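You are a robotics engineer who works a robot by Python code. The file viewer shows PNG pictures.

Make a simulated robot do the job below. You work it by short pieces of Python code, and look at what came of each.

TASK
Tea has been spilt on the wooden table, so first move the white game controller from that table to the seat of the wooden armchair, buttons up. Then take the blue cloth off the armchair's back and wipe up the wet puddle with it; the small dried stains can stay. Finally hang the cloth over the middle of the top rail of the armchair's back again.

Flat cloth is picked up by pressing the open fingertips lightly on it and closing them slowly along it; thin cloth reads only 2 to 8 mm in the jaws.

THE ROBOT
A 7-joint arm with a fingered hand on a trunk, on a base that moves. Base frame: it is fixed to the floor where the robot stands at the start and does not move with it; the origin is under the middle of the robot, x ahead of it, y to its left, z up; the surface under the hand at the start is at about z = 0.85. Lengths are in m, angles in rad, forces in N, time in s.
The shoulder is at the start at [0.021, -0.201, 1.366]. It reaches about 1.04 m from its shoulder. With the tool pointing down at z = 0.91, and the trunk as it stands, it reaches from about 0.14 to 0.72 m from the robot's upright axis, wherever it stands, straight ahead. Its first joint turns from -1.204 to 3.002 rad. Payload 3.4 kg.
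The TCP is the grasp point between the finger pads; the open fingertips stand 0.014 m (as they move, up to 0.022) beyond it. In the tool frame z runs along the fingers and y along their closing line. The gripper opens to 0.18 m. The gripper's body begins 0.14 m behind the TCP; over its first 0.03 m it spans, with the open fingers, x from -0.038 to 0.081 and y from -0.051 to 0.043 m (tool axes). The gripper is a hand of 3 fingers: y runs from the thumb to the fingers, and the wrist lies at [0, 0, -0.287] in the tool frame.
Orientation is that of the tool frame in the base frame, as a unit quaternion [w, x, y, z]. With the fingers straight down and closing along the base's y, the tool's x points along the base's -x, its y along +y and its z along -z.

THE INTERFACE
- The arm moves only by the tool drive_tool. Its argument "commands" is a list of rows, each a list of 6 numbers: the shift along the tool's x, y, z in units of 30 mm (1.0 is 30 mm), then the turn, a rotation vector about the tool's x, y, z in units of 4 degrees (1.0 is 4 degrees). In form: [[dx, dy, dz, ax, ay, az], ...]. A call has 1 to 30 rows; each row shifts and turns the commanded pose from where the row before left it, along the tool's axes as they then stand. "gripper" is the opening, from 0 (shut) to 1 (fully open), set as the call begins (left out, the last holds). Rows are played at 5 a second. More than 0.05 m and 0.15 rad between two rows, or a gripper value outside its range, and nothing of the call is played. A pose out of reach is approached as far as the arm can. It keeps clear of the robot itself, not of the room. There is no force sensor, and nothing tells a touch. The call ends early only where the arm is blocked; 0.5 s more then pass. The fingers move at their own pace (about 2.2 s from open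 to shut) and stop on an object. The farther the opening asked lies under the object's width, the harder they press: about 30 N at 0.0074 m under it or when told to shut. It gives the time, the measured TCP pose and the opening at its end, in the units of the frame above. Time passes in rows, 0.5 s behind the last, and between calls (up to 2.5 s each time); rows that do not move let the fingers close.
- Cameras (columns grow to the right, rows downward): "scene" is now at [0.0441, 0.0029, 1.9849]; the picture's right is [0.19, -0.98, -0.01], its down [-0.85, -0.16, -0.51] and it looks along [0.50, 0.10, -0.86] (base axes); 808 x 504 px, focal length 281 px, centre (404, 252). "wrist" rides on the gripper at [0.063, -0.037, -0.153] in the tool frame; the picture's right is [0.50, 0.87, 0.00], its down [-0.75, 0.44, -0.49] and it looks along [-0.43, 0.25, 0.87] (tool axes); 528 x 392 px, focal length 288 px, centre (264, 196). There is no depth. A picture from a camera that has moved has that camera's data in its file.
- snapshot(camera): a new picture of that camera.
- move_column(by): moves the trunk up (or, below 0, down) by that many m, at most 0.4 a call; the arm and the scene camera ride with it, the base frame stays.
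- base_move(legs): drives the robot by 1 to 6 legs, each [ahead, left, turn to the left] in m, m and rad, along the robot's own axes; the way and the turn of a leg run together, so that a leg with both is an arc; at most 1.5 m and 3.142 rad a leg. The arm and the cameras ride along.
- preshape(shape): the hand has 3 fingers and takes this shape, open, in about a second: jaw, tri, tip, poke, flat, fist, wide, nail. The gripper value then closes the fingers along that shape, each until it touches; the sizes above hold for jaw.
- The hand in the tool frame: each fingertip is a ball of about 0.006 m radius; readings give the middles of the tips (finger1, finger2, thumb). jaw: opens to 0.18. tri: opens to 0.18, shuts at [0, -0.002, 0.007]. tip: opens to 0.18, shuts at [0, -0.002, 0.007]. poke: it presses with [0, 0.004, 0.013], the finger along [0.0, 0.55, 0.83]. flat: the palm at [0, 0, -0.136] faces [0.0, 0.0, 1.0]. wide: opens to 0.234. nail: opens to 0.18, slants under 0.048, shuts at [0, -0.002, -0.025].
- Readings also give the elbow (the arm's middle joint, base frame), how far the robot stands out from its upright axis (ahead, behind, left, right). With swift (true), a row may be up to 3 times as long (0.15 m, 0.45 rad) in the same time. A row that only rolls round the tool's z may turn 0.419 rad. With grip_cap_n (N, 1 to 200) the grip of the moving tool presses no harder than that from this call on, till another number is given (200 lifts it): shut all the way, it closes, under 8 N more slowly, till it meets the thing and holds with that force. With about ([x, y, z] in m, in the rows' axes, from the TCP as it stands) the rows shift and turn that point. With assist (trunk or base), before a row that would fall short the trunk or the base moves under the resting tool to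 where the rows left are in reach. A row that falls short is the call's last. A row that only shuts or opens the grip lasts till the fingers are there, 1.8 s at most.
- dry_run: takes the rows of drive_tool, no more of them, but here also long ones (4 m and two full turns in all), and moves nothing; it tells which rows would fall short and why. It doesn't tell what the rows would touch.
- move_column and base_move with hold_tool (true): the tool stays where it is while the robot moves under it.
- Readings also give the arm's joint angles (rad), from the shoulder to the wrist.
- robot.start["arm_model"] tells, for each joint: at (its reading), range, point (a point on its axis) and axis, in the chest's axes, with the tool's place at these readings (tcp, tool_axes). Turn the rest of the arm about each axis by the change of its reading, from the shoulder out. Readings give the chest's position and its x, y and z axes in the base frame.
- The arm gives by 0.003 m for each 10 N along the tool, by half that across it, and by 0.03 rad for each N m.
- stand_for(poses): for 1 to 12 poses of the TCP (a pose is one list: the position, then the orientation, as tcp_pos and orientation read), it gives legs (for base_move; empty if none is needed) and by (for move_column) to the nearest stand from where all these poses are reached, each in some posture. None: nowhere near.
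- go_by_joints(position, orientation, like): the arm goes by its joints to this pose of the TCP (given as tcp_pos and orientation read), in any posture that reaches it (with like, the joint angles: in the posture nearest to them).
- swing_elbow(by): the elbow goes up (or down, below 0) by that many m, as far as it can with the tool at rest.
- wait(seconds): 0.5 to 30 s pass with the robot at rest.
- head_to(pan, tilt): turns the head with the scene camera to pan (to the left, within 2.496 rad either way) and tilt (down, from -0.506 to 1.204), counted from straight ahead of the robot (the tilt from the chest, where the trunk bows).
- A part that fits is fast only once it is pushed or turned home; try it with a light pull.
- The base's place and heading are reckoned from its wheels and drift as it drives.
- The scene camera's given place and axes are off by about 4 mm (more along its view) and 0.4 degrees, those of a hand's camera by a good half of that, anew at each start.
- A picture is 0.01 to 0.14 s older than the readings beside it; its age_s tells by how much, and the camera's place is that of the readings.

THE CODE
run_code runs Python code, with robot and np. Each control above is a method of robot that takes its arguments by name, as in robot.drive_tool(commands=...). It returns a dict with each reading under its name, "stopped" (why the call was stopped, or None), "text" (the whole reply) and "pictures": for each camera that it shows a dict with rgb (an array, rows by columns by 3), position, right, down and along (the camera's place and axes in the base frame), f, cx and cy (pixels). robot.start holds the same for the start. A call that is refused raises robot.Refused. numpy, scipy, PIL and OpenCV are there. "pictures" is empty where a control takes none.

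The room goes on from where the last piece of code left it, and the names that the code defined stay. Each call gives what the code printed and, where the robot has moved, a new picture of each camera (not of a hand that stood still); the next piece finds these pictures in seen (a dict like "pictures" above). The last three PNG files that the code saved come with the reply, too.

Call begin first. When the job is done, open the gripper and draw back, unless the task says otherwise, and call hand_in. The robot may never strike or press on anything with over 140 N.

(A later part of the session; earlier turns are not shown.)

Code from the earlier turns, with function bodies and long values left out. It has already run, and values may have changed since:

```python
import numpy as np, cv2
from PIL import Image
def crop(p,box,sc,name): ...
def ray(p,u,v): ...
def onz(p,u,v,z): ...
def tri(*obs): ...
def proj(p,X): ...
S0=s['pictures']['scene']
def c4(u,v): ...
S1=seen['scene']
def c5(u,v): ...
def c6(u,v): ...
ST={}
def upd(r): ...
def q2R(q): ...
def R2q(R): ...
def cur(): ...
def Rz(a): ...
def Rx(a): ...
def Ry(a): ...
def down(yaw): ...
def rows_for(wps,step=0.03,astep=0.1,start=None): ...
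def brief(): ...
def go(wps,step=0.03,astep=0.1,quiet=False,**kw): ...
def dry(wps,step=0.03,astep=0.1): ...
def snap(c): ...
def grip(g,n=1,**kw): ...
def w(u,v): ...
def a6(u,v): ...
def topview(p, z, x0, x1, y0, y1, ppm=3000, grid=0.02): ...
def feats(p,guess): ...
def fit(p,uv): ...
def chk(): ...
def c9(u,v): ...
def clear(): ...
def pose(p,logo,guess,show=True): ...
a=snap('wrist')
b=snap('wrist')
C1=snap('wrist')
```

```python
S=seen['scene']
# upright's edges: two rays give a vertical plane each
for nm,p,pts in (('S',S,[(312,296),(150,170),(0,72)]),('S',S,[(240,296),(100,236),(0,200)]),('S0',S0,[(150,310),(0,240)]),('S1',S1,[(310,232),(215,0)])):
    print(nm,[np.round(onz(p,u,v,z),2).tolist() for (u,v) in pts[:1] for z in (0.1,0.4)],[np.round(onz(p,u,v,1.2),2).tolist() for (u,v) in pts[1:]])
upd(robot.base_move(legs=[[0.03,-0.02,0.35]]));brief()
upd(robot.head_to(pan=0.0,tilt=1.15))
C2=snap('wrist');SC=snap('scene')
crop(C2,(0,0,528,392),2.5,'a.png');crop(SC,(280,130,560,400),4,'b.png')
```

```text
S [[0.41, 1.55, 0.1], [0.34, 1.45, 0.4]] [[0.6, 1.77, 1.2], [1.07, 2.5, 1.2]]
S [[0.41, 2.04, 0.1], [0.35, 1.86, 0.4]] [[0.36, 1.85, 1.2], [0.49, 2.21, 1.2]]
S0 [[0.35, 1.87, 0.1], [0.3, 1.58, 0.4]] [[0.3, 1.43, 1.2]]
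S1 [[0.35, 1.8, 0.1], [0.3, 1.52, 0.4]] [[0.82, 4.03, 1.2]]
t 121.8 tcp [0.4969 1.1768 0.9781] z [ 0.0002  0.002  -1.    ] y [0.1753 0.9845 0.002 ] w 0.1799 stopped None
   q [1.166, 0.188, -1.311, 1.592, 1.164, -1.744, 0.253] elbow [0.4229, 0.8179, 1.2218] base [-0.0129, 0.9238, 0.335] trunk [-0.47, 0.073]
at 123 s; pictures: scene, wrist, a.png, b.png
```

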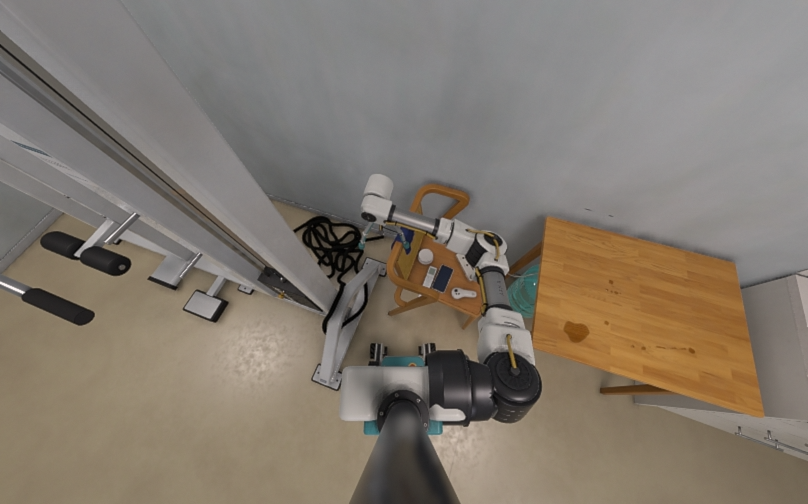

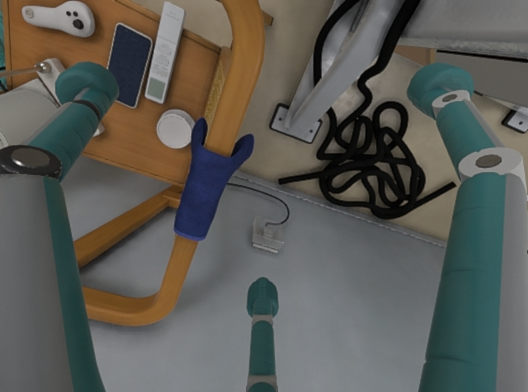

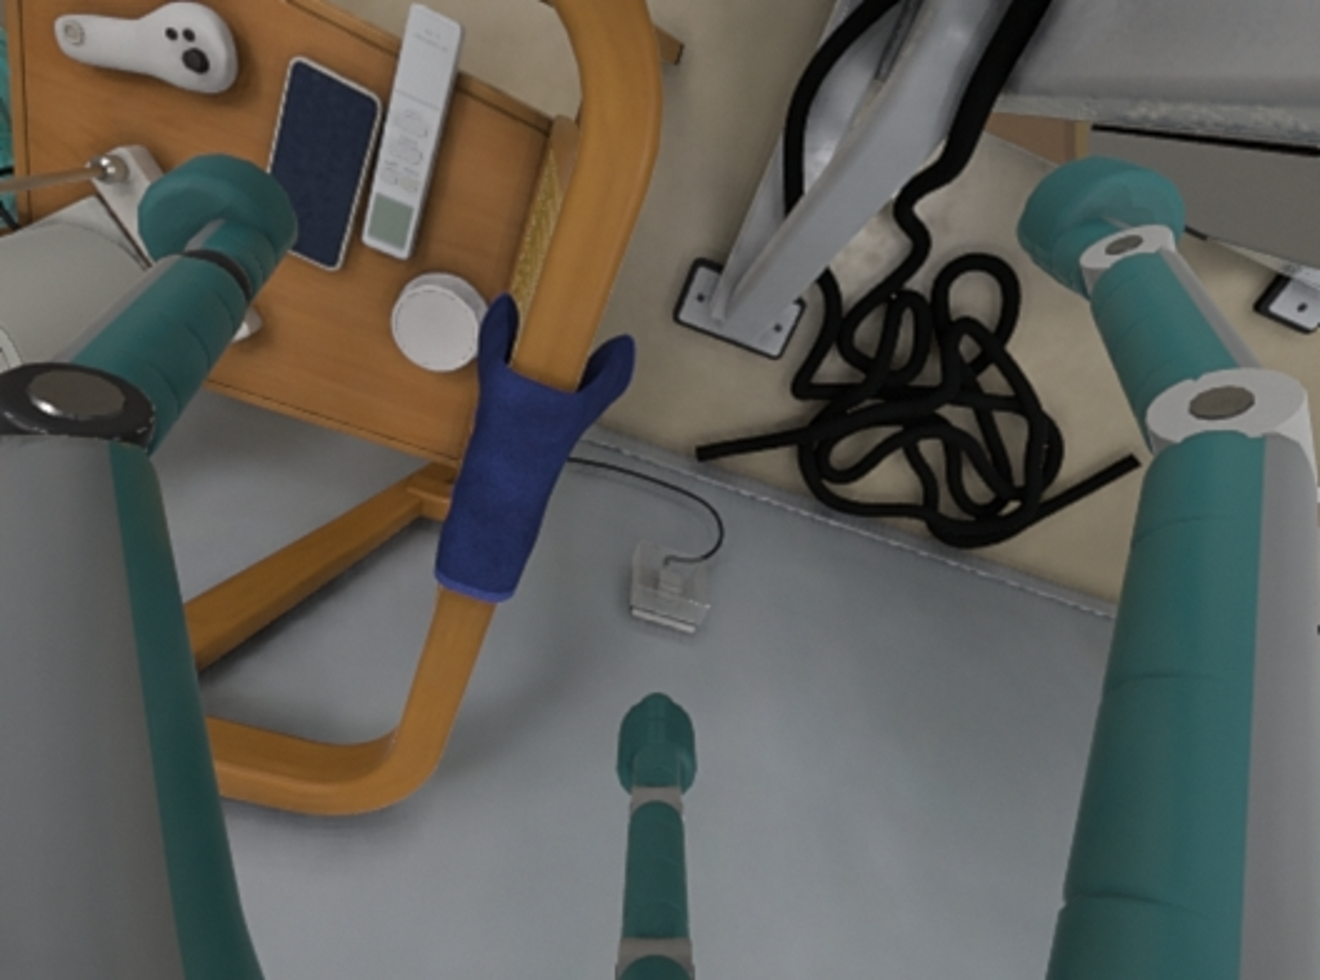

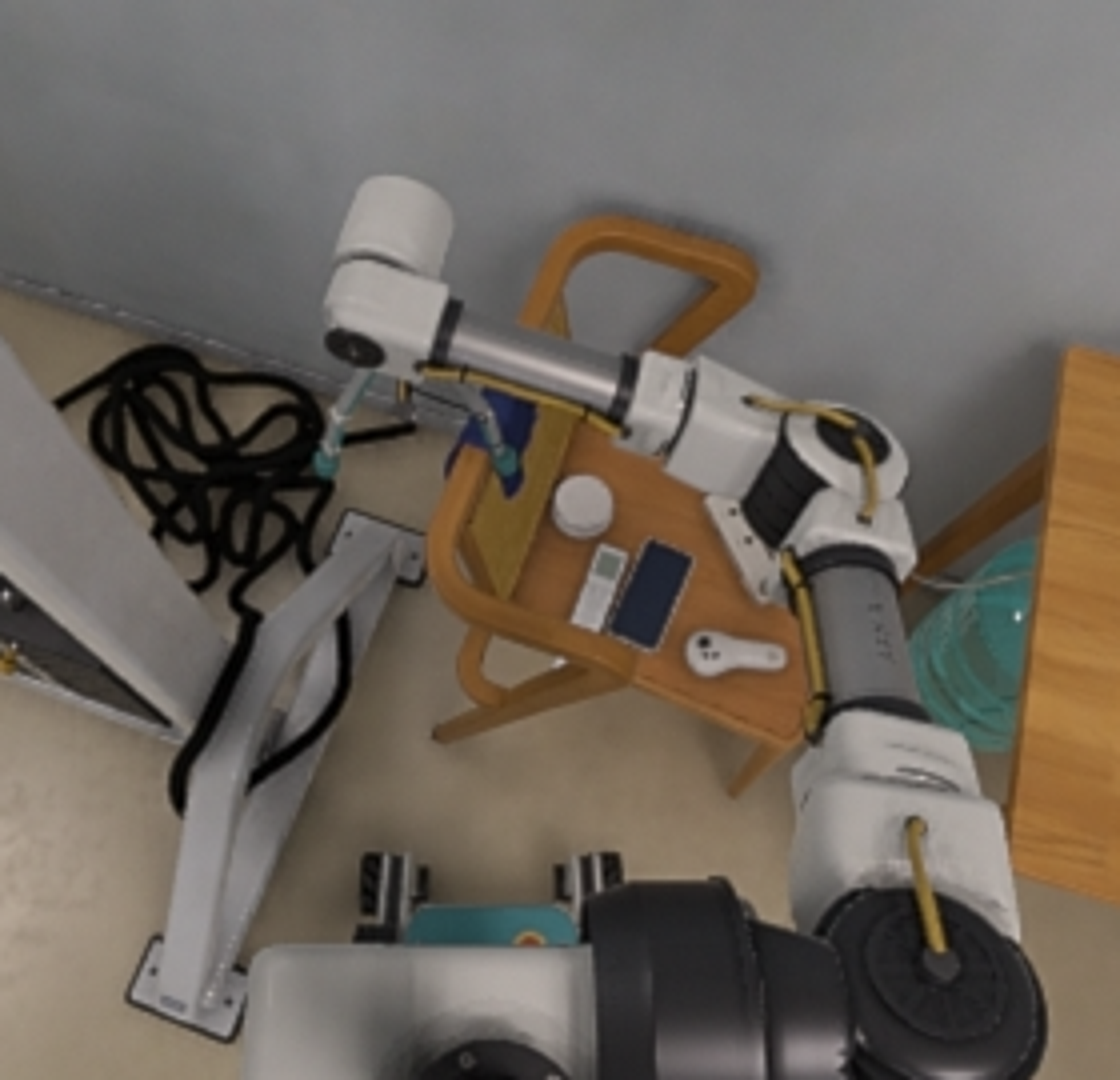

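```python
dry([([0.58,1.24,0.95],down(-80))])
go([([0.58,1.24,0.95],down(-80))])
C3=snap('wrist')
go([([0.54,1.16,0.88],down(-30))])
C4=snap('wrist')
go([([0.62,1.08,0.90],down(20))])
C5=snap('wrist')
crop(C3,(0,0,528,392),2.5,'a.png');crop(C4,(0,0,528,392),2.5,'b.png');crop(C5,(0,0,528,392),2.5,'c.png')
```

```text
every row is in reach
fingertips at the last pose, as now bent (base frame): [[0.613, 1.329, 0.943], [0.642, 1.165, 0.943], [0.485, 1.222, 0.943]]
t 126.1 tcp [0.5812 1.2396 0.9518] z [ 0.0033 -0.0054 -1.    ] y [0.9849 0.1733 0.0023] w 0.1799 stopped None
   q [1.189, -0.106, -1.213, 0.941, 1.019, -1.646, 1.115] elbow [0.3866, 0.9242, 1.2318] base [-0.0128, 0.9239, 0.335] trunk [-0.47, 0.073]
t 128.4 tcp [0.5395 1.1592 0.8791] z [-0.0028  0.0049 -1.    ] y [0.5019 0.8649 0.0028] w 0.1799 stopped None
   q [1.056, 0.18, -1.344, 1.375, 1.047, -1.58, 0.421] elbow [0.4093, 0.8158, 1.1789] base [-0.0129, 0.9238, 0.335] trunk [-0.47, 0.073]
t 130.8 tcp [0.6196 1.0796 0.9001] z [-0.0036 -0.0027 -1.    ] y [-0.3426  0.9395 -0.0013] w 0.1799 stopped None
   q [1.175, 0.33, -1.408, 1.332, 1.194, -1.511, -0.606] elbow [0.4328, 0.7666, 1.2241] base [-0.0128, 0.9238, 0.335] trunk [-0.47, 0.073]
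at 131 s; pictures: scene, wrist, a.png, b.png, c.png
```

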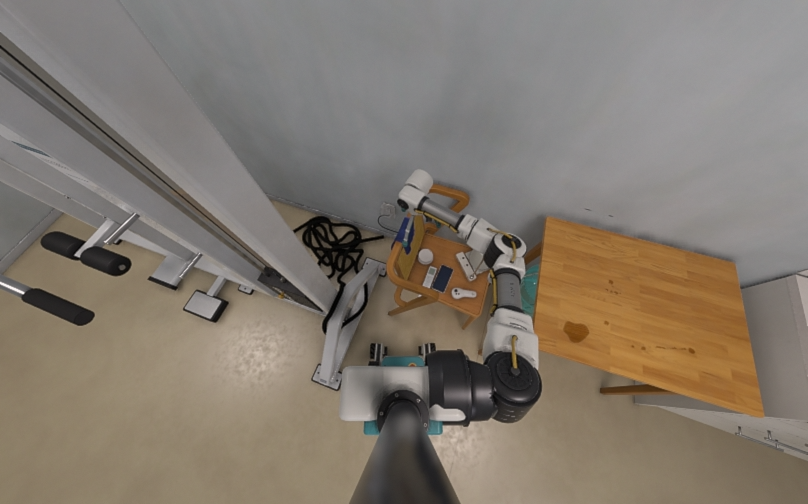

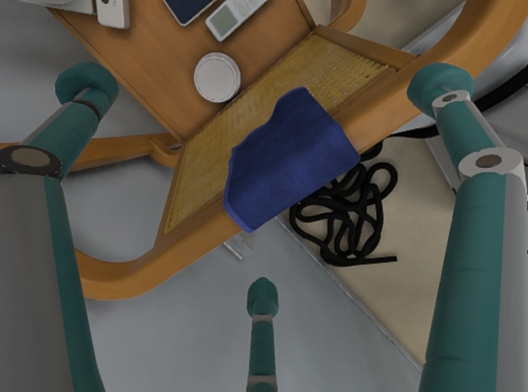

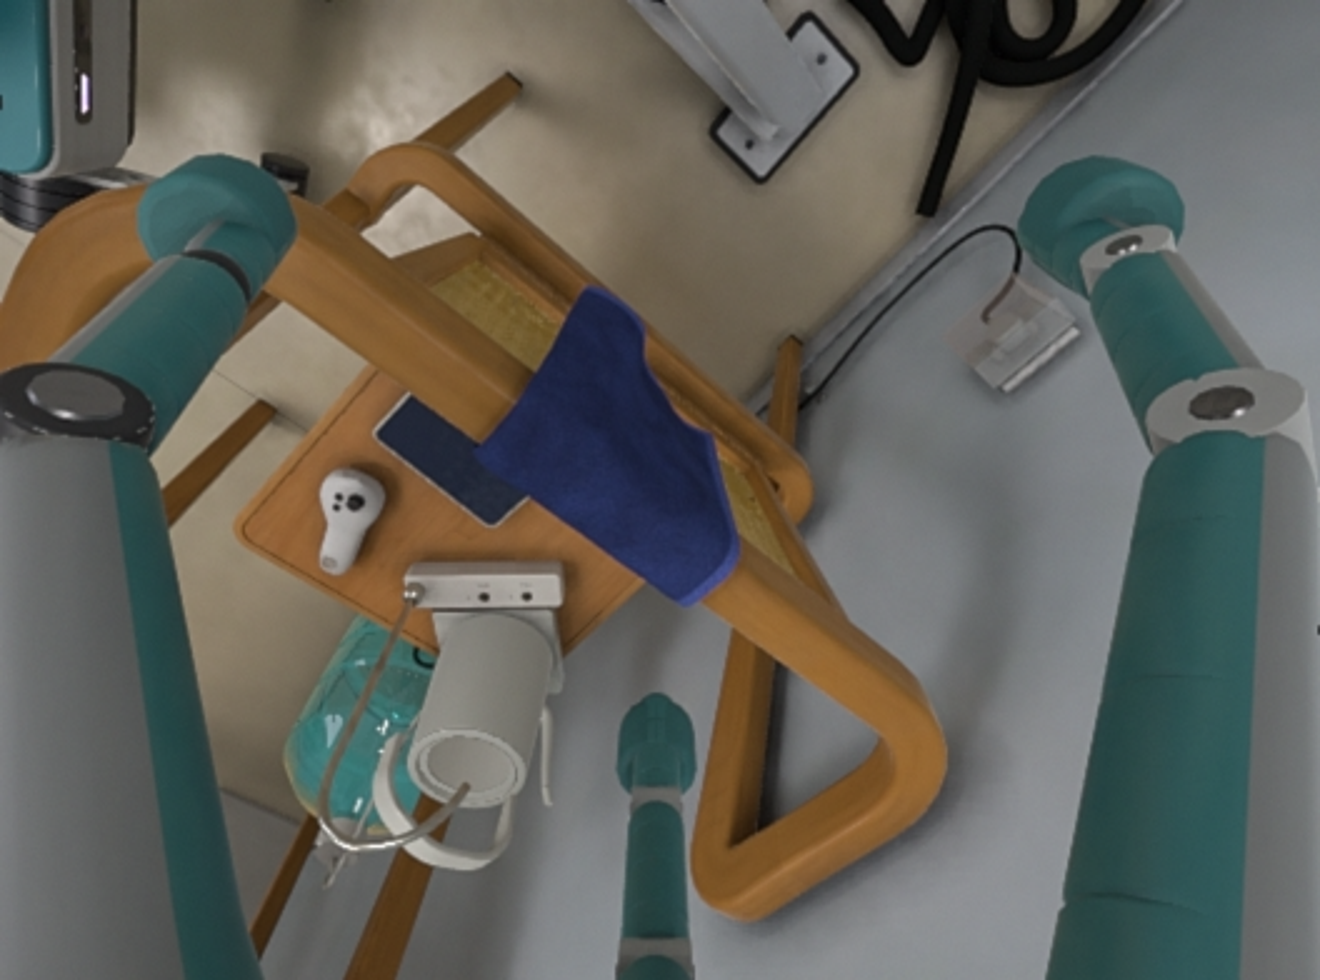

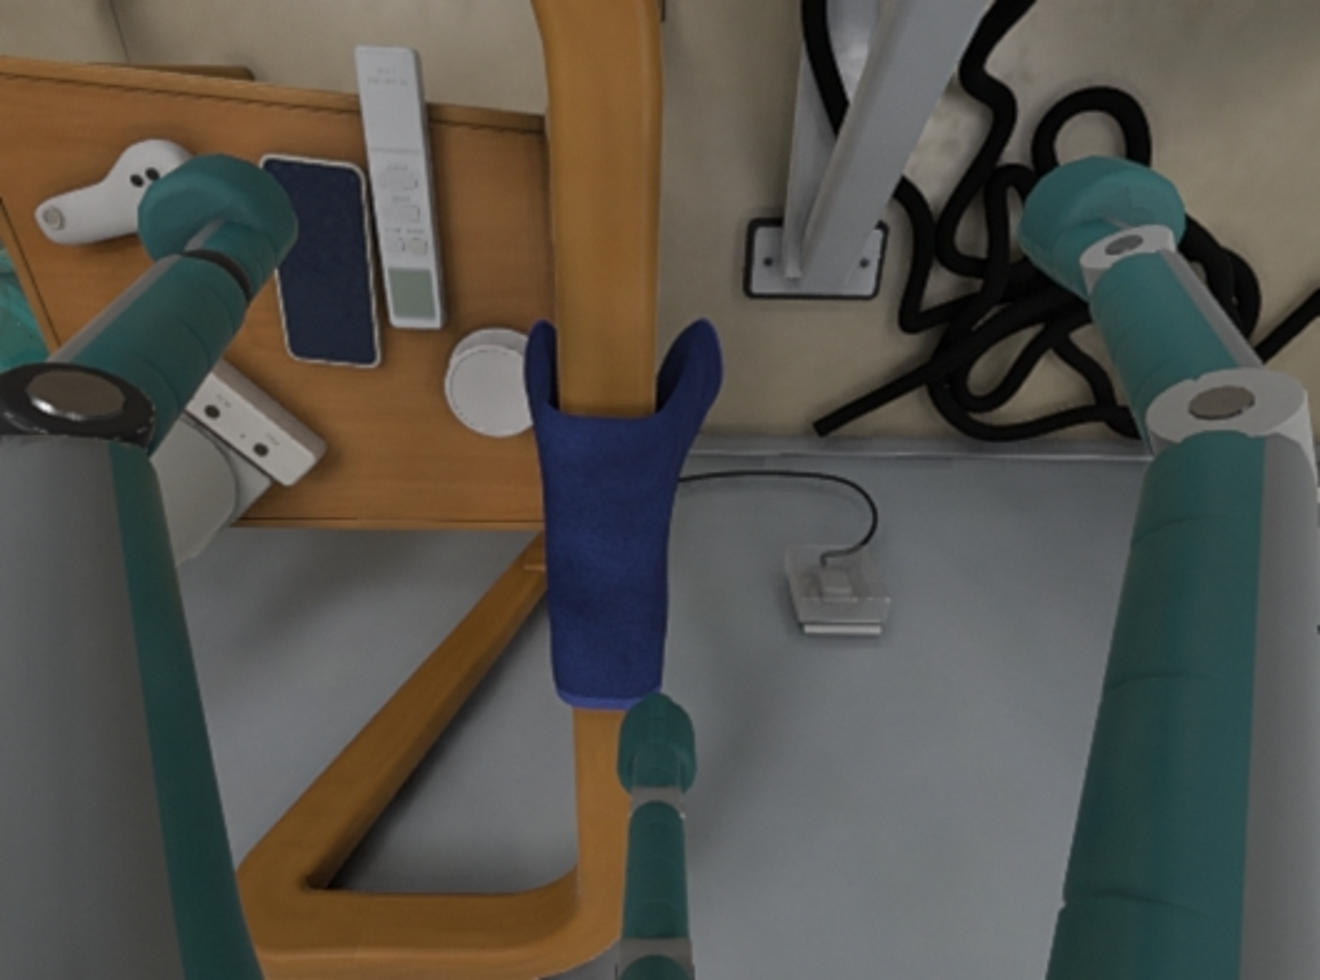

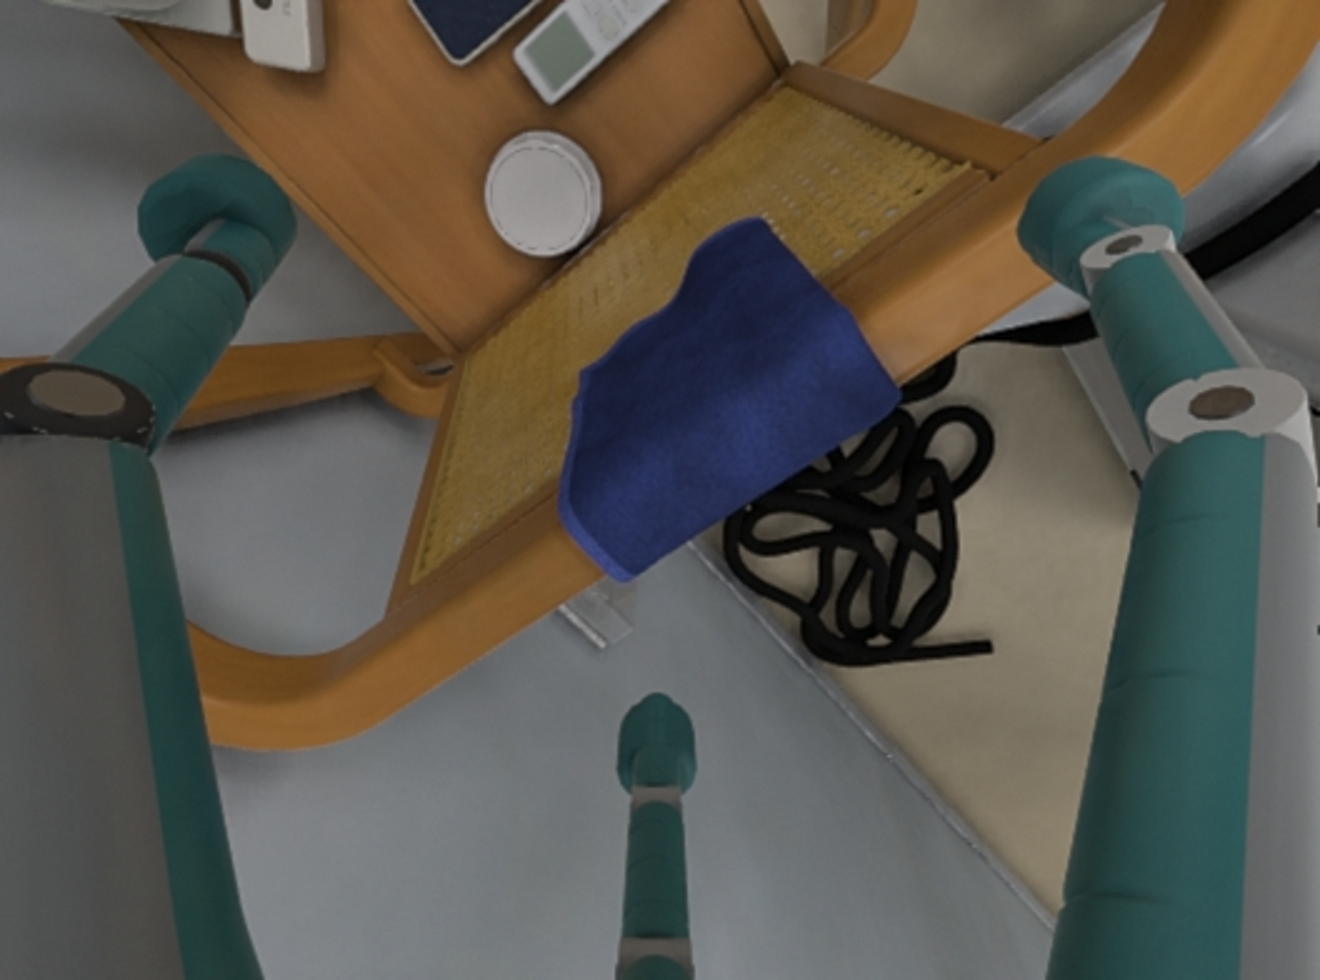

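```python
print('front near',*tri((C4,*w(542,320)),(C5,*w(762,218)),(C2,*w(505,293)),(C1,*w(818,304))))
print('back near',*tri((C4,*w(703,318)),(C3,*w(590,287)),(C2,*w(627,335))))
print('front far',*tri((C5,*w(582,372)),(C1,*w(800,470))))
def onx(p,u,v,x):
    o,d=ray(p,u,v); return o+d*(x-o[0])/d[0]
def ony(p,u,v,y):
    o,d=ray(p,u,v); return o+d*(y-o[1])/d[1]
print('back far',ony(C3,*w(712,435),1.19))
import matplotlib; matplotlib.use('Agg'); import matplotlib.pyplot as plt
def plane(p,a,b):
    o,d1=ray(p,*w(*a));_,d2=ray(p,*w(*b));n=np.cross(d1,d2);return o,n/np.linalg.norm(n)
rail={'C4l':(C4,(557,220),(574,720)),'C4r':(C4,(659,150),(655,380)),'C3f':(C3,(300,310),(820,690)),'C3b':(C3,(380,250),(860,630)),'C5b':(C5,(1000,315),(450,675)),'C1b':(C1,(1020,230),(900,660)),'C2l':(C2,(560,220),(410,690)),'C2r':(C2,(630,240),(460,700))}
cl={'c4l':(C4,(545,520),(553,670)),'c4r':(C4,(669,540),(663,670)),'c3f':(C3,(490,468),(670,598)),'c5b':(C5,(880,418),(650,568)),'c1b':(C1,(985,400),(938,570))}
fig,ax=plt.subplots(figsize=(9,9))
for D,ls in((rail,'-'),(cl,'--')):
  for k,(p,a,b) in D.items():
    o,n=plane(p,a,b);x=0.62
    zz=np.array([0.65,0.9]);yy=o[1]-(n[0]*(x-o[0])+n[2]*(zz-o[2]))/n[1]
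    ax.plot(yy,zz,ls,label=k);print(k,n)
ax.set_xlim(1.08,1.24);ax.set_ylim(0.70,0.86);ax.set_aspect(1);ax.grid();ax.legend();fig.savefig('a.png')
Image.fromarray(np.hstack([topview(p,0.80,0.3,0.98,1.0,1.3,1500,0.05) for p in (C2,C3,C4,C5)])).save('b.png')
```

```text
front near [0.5707 1.0995 0.676 ] [0.0009 0.0012 0.0015 0.0003]
back near [0.5734 1.1815 0.6612] [0.0005 0.0015 0.0019]
front far [0.7024 1.1052 0.6531] [0.001 0.001]
back far [0.6563 1.19   0.7694]
Traceback (most recent call last):
  File "code34", line 10, in <module>
    import matplotlib; matplotlib.use('Agg'); import matplotlib.pyplot as plt
    ^^^^^^^^^^^^^^^^^
ModuleNotFoundError: No module named 'matplotlib'
at 131 s; pictures: none, as the robot has not moved
```

```python
def plane(p,a,b):
    o,d1=ray(p,*w(*a));_,d2=ray(p,*w(*b));n=np.cross(d1,d2);return o,n/np.linalg.norm(n)
rail={'C4l':(C4,(557,220),(574,720)),'C4r':(C4,(659,150),(655,380)),'C3f':(C3,(300,310),(820,690)),'C3b':(C3,(380,250),(860,630)),'C5b':(C5,(1000,315),(450,675)),'C1b':(C1,(1020,230),(900,660)),'C2l':(C2,(560,220),(410,690)),'C2r':(C2,(630,240),(460,700))}
cl={'c4l':(C4,(545,520),(553,670)),'c4r':(C4,(669,540),(663,670)),'c3f':(C3,(490,468),(670,598)),'c5b':(C5,(880,418),(650,568)),'c1b':(C1,(985,400),(938,570))}
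def section(groups,x,name,y0=1.08,y1=1.24,z0=0.70,z1=0.86):
    sc=5500;im=np.full((int((z1-z0)*sc),int((y1-y0)*sc),3),255,np.uint8)
    px=lambda y,z:(int((y-y0)*sc),int((z1-z)*sc))
    for y in np.arange(y0,y1,0.01): cv2.line(im,px(y,z0),px(y,z1),(220,220,220),1);cv2.putText(im,'%.2f'%y,px(y,z0+.002),0,0.4,(0,0,0))
    for z in np.arange(z0,z1,0.01): cv2.line(im,px(y0,z),px(y1,z),(220,220,220),1);cv2.putText(im,'%.2f'%z,px(y0,z),0,0.4,(0,0,0))
    for D,col in groups:
        for i,(k,(p,a,b)) in enumerate(D.items()):
            o,n=plane(p,a,b);f=lambda z:o[1]-(n[0]*(x-o[0])+n[2]*(z-o[2]))/n[1]
            cv2.line(im,px(f(z0),z0),px(f(z1),z1),col,1,cv2.LINE_AA);zl=z1-0.005-0.004*i;cv2.putText(im,k,px(f(zl),zl),0,0.5,col)
    Image.fromarray(im).save(name)
section([(rail,(200,80,0)),(cl,(0,0,255))],0.62,'a.png')
Image.fromarray(np.hstack([topview(p,0.80,0.3,0.98,1.0,1.3,1500,0.05) for p in (C2,C3,C4,C5)])).save('b.png')
```

```text
at 131 s; pictures: a.png, b.png
```

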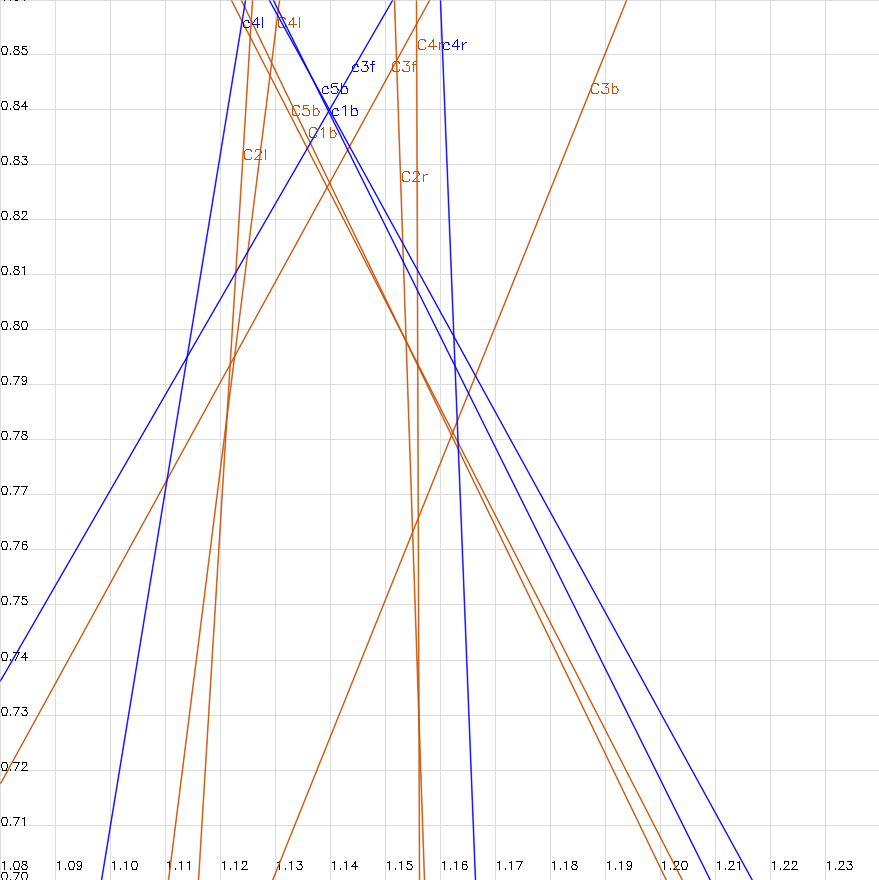

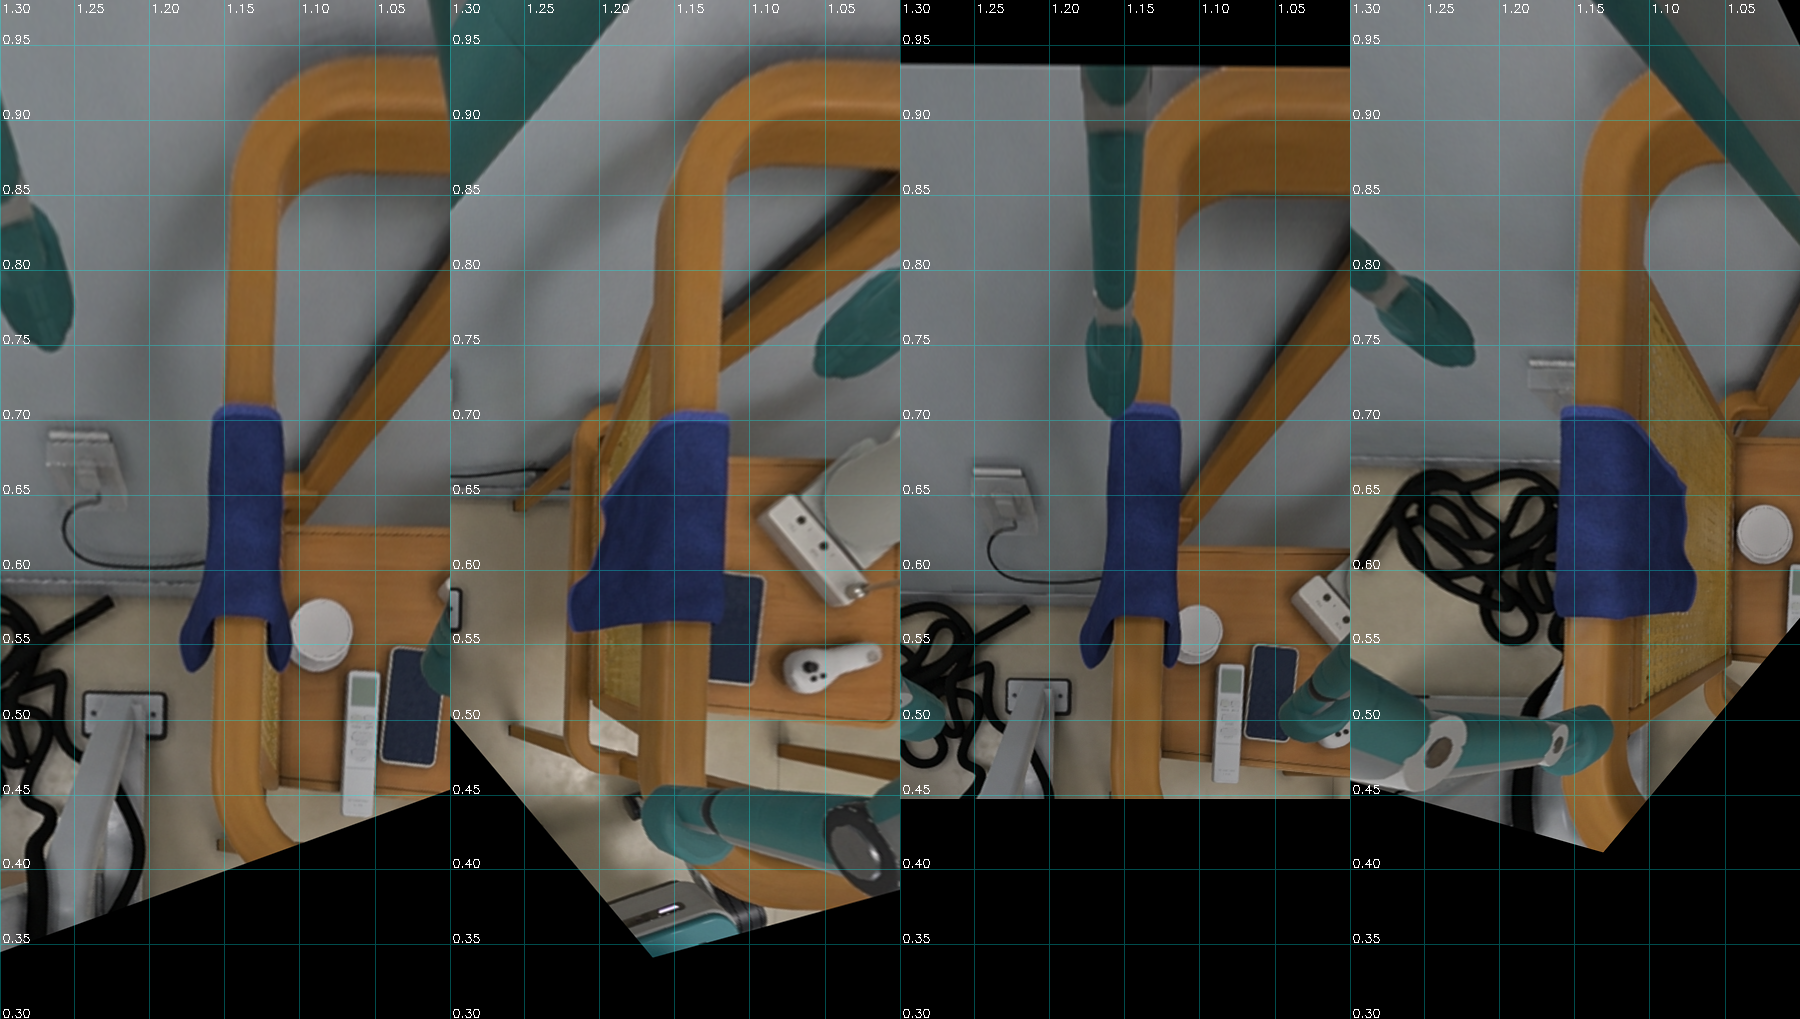

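```python
go([([0.637,1.150,0.87],down(-2))],gripper=0.7)
a=snap('wrist')
go([([0.637,1.150,0.825],down(-2))],step=0.015)
b=snap('wrist')
go([([0.637,1.150,0.795],down(-2))],step=0.008)
c=snap('wrist')
crop(b,(0,0,528,392),2,'a.png');crop(c,(0,0,528,392),2,'b.png')
crop(snap('scene'),(350,170,500,320),6,'c.png')
```

```text
t 132.2 tcp [0.6367 1.1497 0.8697] z [ 0.0021  0.004  -1.    ] y [0.036  0.9993 0.004 ] w 0.1202 stopped None
   q [1.166, 0.072, -1.388, 0.932, 1.154, -1.44, -0.356] elbow [0.4099, 0.8589, 1.2171] base [-0.0128, 0.9238, 0.335] trunk [-0.47, 0.073]
t 133.7 tcp [0.6373 1.1508 0.8259] z [ 0.004  -0.0021 -1.    ] y [ 0.032   0.9995 -0.0019] w 0.1258 stopped None
   q [1.129, -0.009, -1.41, 0.75, 1.138, -1.354, -0.433] elbow [0.3916, 0.8844, 1.2059] base [-0.0128, 0.9239, 0.335] trunk [-0.47, 0.073]
t 135.2 tcp [0.6374 1.1495 0.7951] z [-0.002 -0.002 -1.   ] y [ 0.034   0.9994 -0.002 ] w 0.1258 stopped None
   q [1.105, -0.082, -1.421, 0.585, 1.145, -1.285, -0.51] elbow [0.3782, 0.911, 1.1967] base [-0.0128, 0.9238, 0.335] trunk [-0.47, 0.073]
at 135 s; pictures: scene, wrist, a.png, b.png, c.png
```

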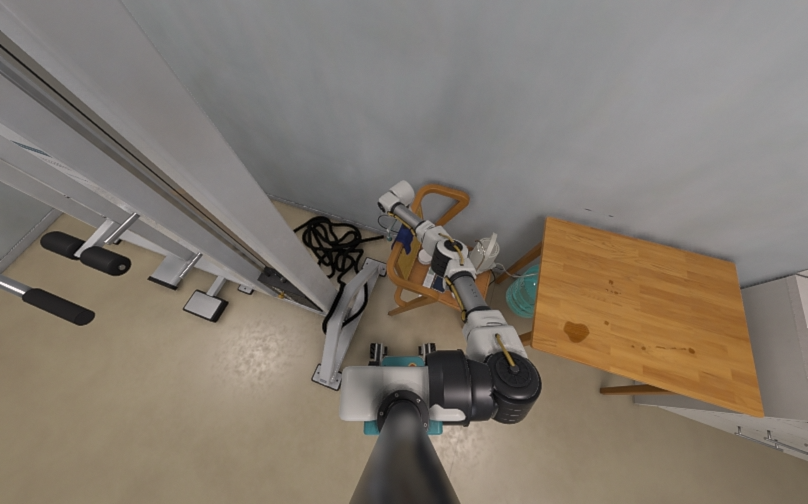

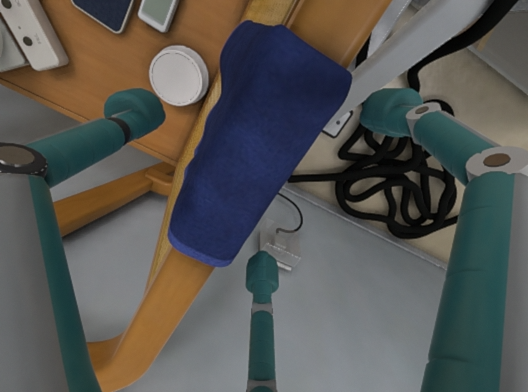

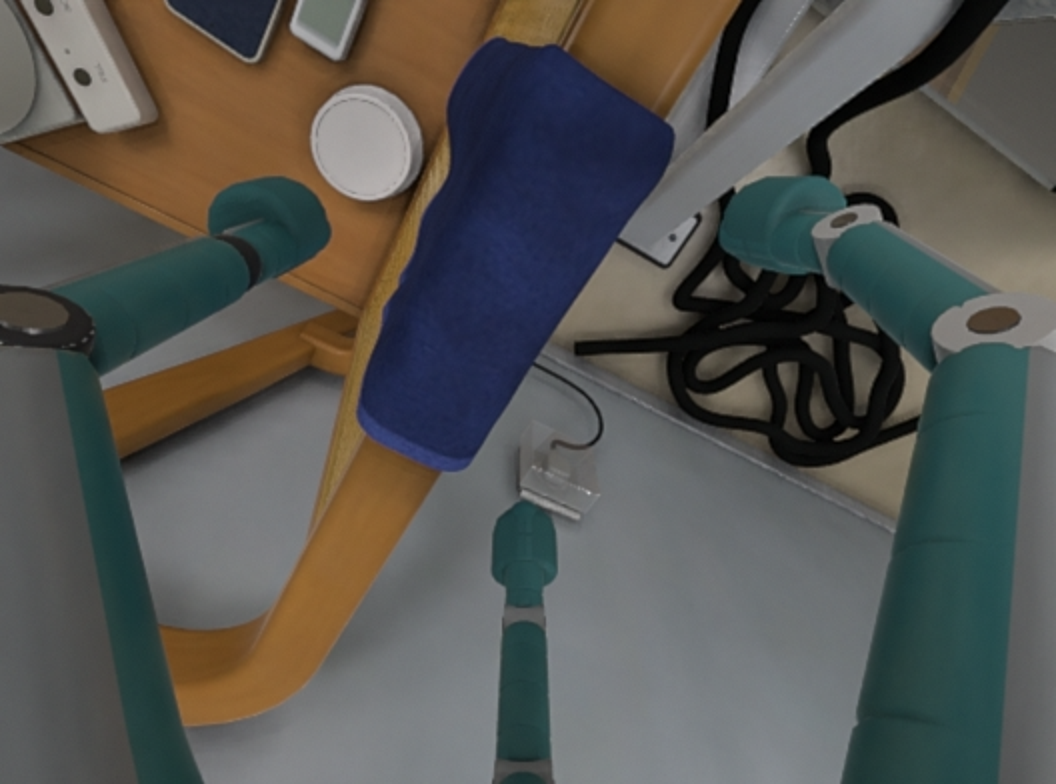

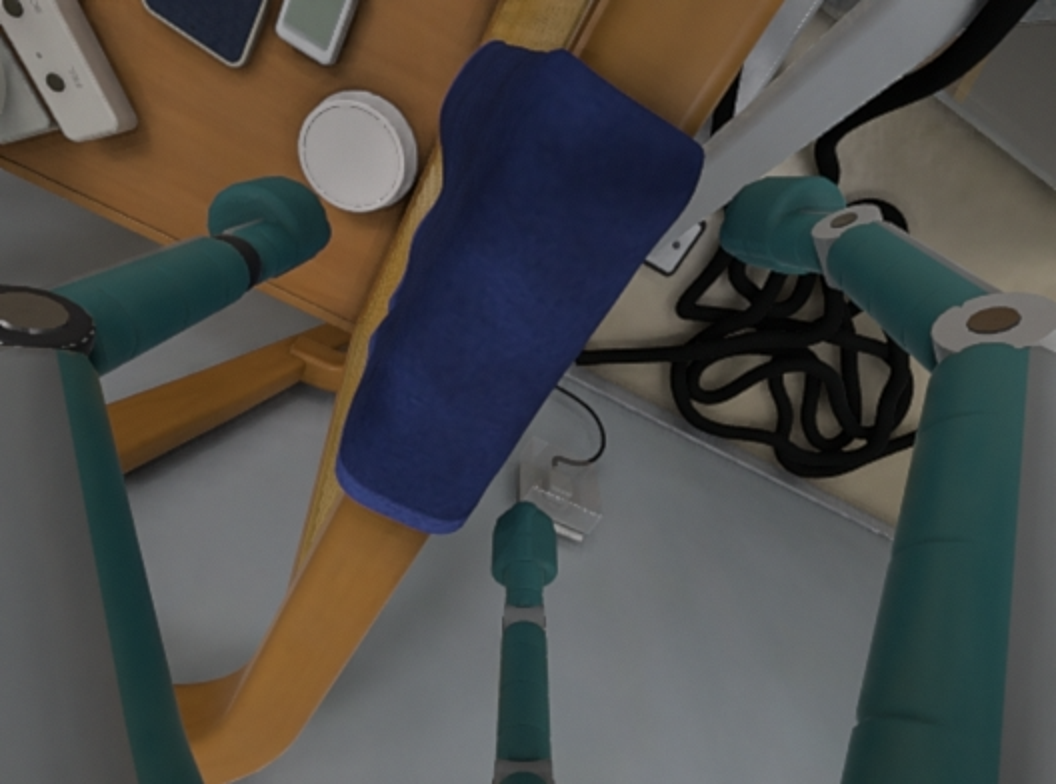

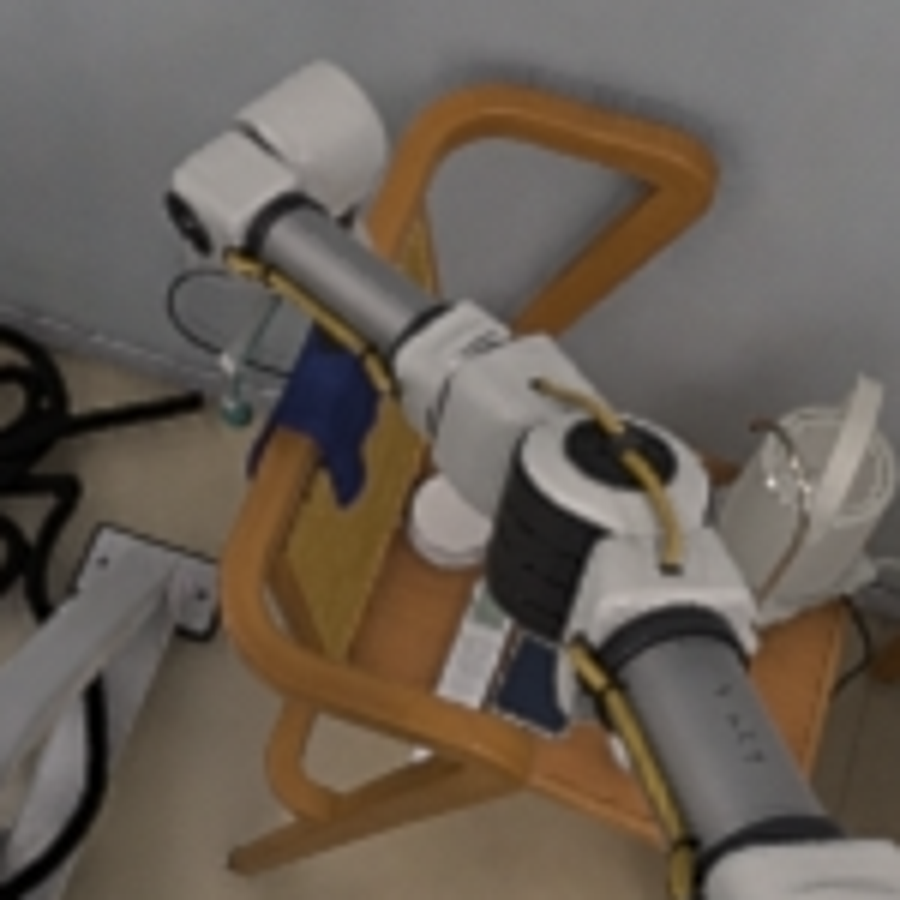

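```python
upd(robot.move_column(by=-0.10,hold_tool=True));brief();clear()
go([([0.637,1.150,0.793],down(-2))],step=0.008)
grip(0.48,n=2,grip_cap_n=4);a=snap('wrist')
grip(0.0,n=4,grip_cap_n=4);b=snap('wrist')
crop(a,(0,0,528,392),2,'a.png');crop(b,(0,0,528,392),2,'b.png')
```

```text
t 137.2 tcp [0.6377 1.1489 0.7955] z [-0.    -0.002 -1.   ] y [ 0.034   0.9994 -0.002 ] w 0.1258 stopped None
   q [1.211, 0.112, -1.386, 1.03, 1.166, -1.491, -0.304] elbow [0.4241, 0.8476, 1.1267] base [-0.0129, 0.9238, 0.335] trunk [-0.37, 0.173]
table clearance (axis) upper,fore,hand [0.41   0.41   0.6039] shoulder [0.0792 0.7465 1.2668]
t 137.7 tcp [0.6361 1.1496 0.7933] z [-0.    -0.002 -1.   ] y [ 0.034   0.9994 -0.002 ] w 0.1258 stopped None
   q [1.208, 0.106, -1.386, 1.023, 1.164, -1.487, -0.305] elbow [0.4251, 0.8497, 1.1281] base [-0.0128, 0.9239, 0.335] trunk [-0.37, 0.173]
t 139.2 tcp [0.636  1.1496 0.7928] z [-0.    -0.002 -1.   ] y [ 0.034   0.9994 -0.002 ] w 0.0854 stopped None
   q [1.208, 0.106, -1.388, 1.023, 1.164, -1.485, -0.305] elbow [0.4251, 0.8497, 1.1281] base [-0.0129, 0.9238, 0.335] trunk [-0.37, 0.173]
   tips [[0.0426, 0.0254, 0.0072], [-0.0414, 0.0256, 0.0069], [0.0002, -0.0501, 0.0075]]
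t 141.1 tcp [0.6359 1.1501 0.7928] z [ 0.  0. -1.] y [0.034  0.9994 0.    ] w 0.0535 stopped None
   q [1.208, 0.106, -1.388, 1.023, 1.164, -1.485, -0.305] elbow [0.4222, 0.8522, 1.1268] base [-0.0128, 0.9238, 0.335] trunk [-0.37, 0.173]
   tips [[0.0259, 0.0157, 0.0085], [-0.0251, 0.0149, 0.0078], [0.0006, -0.0382, 0.0069]]
at 142 s; pictures: scene, wrist, a.png, b.png
```

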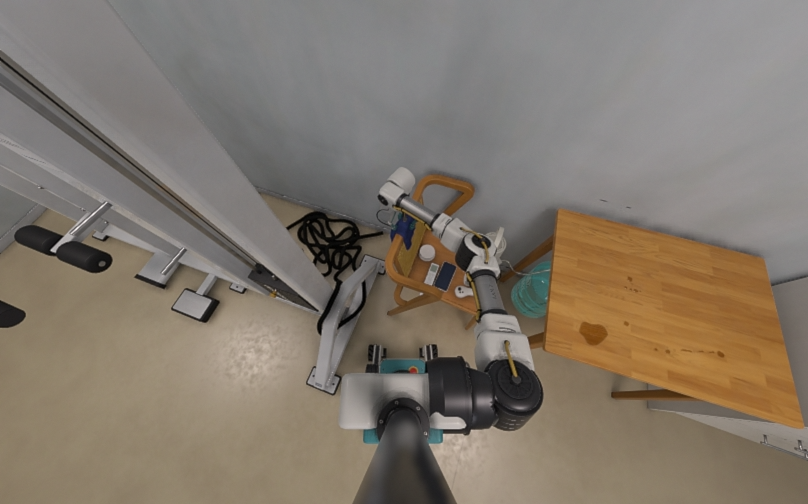

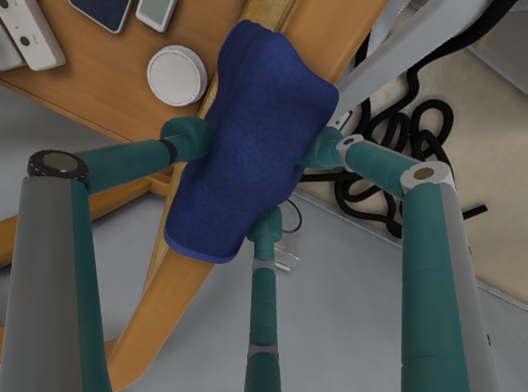

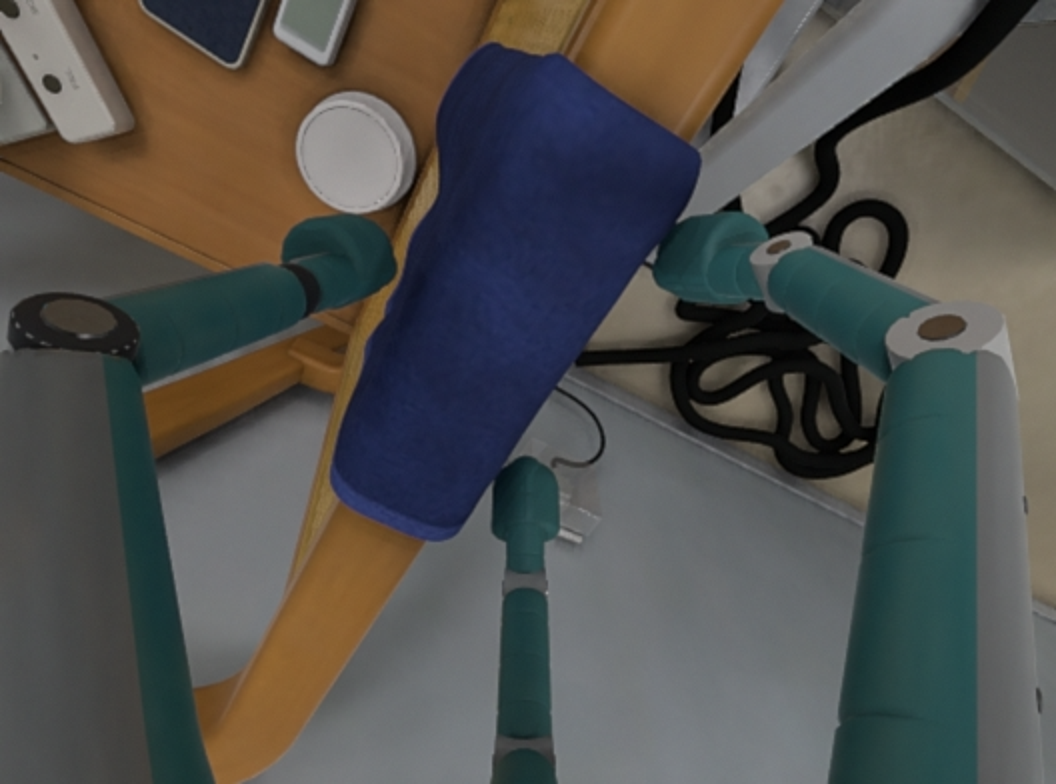

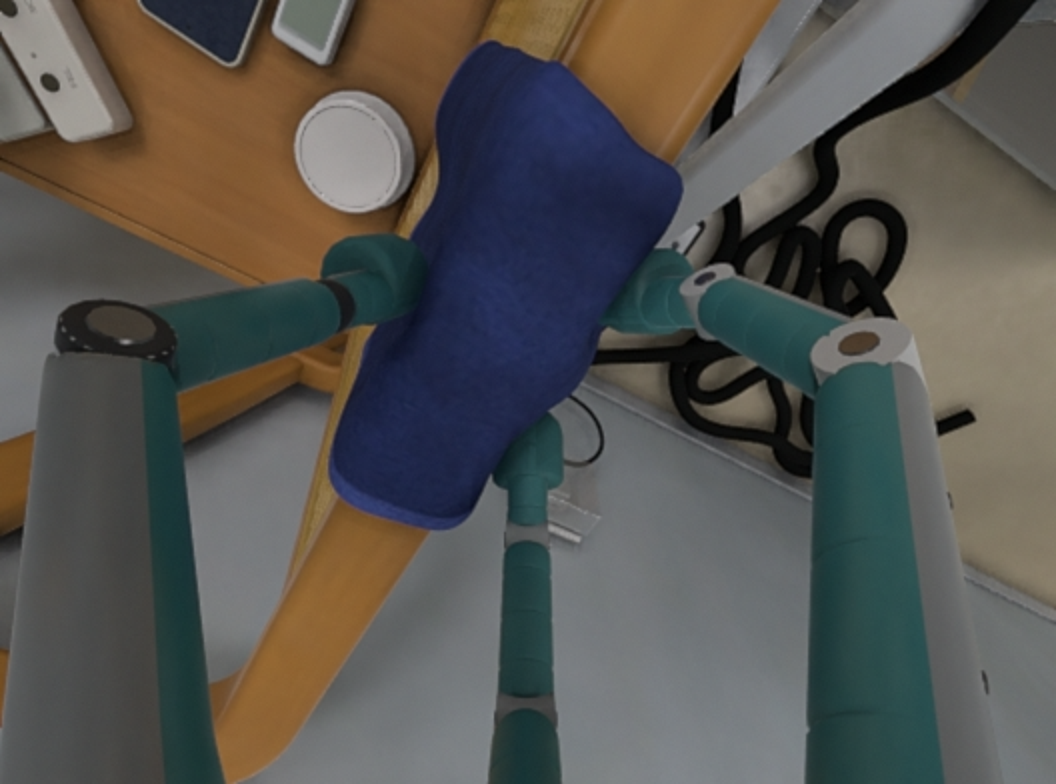

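```python
ims=[]
for z,y in ((0.805,1.149),(0.815,1.146),(0.828,1.143)):
    go([([0.637,y,z],down(-2))],step=0.002,gripper=0.0);print(ST['fingertips'])
    ims.append(snap('wrist')['rgb'][:320,110:430])
Image.fromarray(np.hstack(ims)).resize((1920,640),Image.BICUBIC).save('a.png')
crop(snap('scene'),(350,170,500,320),6,'c.png')
```

```text
t 145.9 tcp [0.6375 1.1524 0.8035] z [ 0.     0.002 -1.   ] y [0.032  0.9995 0.002 ] w 0.0426 stopped None
   q [1.218, 0.119, -1.375, 1.047, 1.169, -1.503, -0.3] elbow [0.4244, 0.8471, 1.1273] base [-0.0128, 0.9239, 0.335] trunk [-0.37, 0.173]
[[0.0122, 0.013, 0.0065], [-0.0119, 0.0115, 0.0069], [0.0002, -0.037, 0.0071]]
t 148.5 tcp [0.6379 1.1447 0.8171] z [ 0.002 -0.    -1.   ] y [0.034  0.9994 0.    ] w 0.0293 stopped None
   q [1.227, 0.145, -1.363, 1.093, 1.173, -1.529, -0.286] elbow [0.4286, 0.8386, 1.1335] base [-0.0128, 0.9237, 0.333] trunk [-0.37, 0.173]
[[0.0096, 0.004, 0.0059], [-0.009, 0.005, 0.0065], [0.0003, -0.0269, 0.0059]]
t 150.5 tcp [0.6361 1.1416 0.8245] z [ 0.  0. -1.] y [0.044 0.999 0.   ] w 0.0214 stopped None
   q [1.232, 0.157, -1.354, 1.119, 1.176, -1.548, -0.267] elbow [0.4301, 0.8367, 1.1351] base [-0.0128, 0.9238, 0.335] trunk [-0.37, 0.173]
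[[0.0099, 0.0004, 0.0081], [-0.0085, 0.0022, 0.0079], [0.0005, -0.0231, 0.006]]
at 151 s; pictures: scene, wrist, a.png, c.png
```

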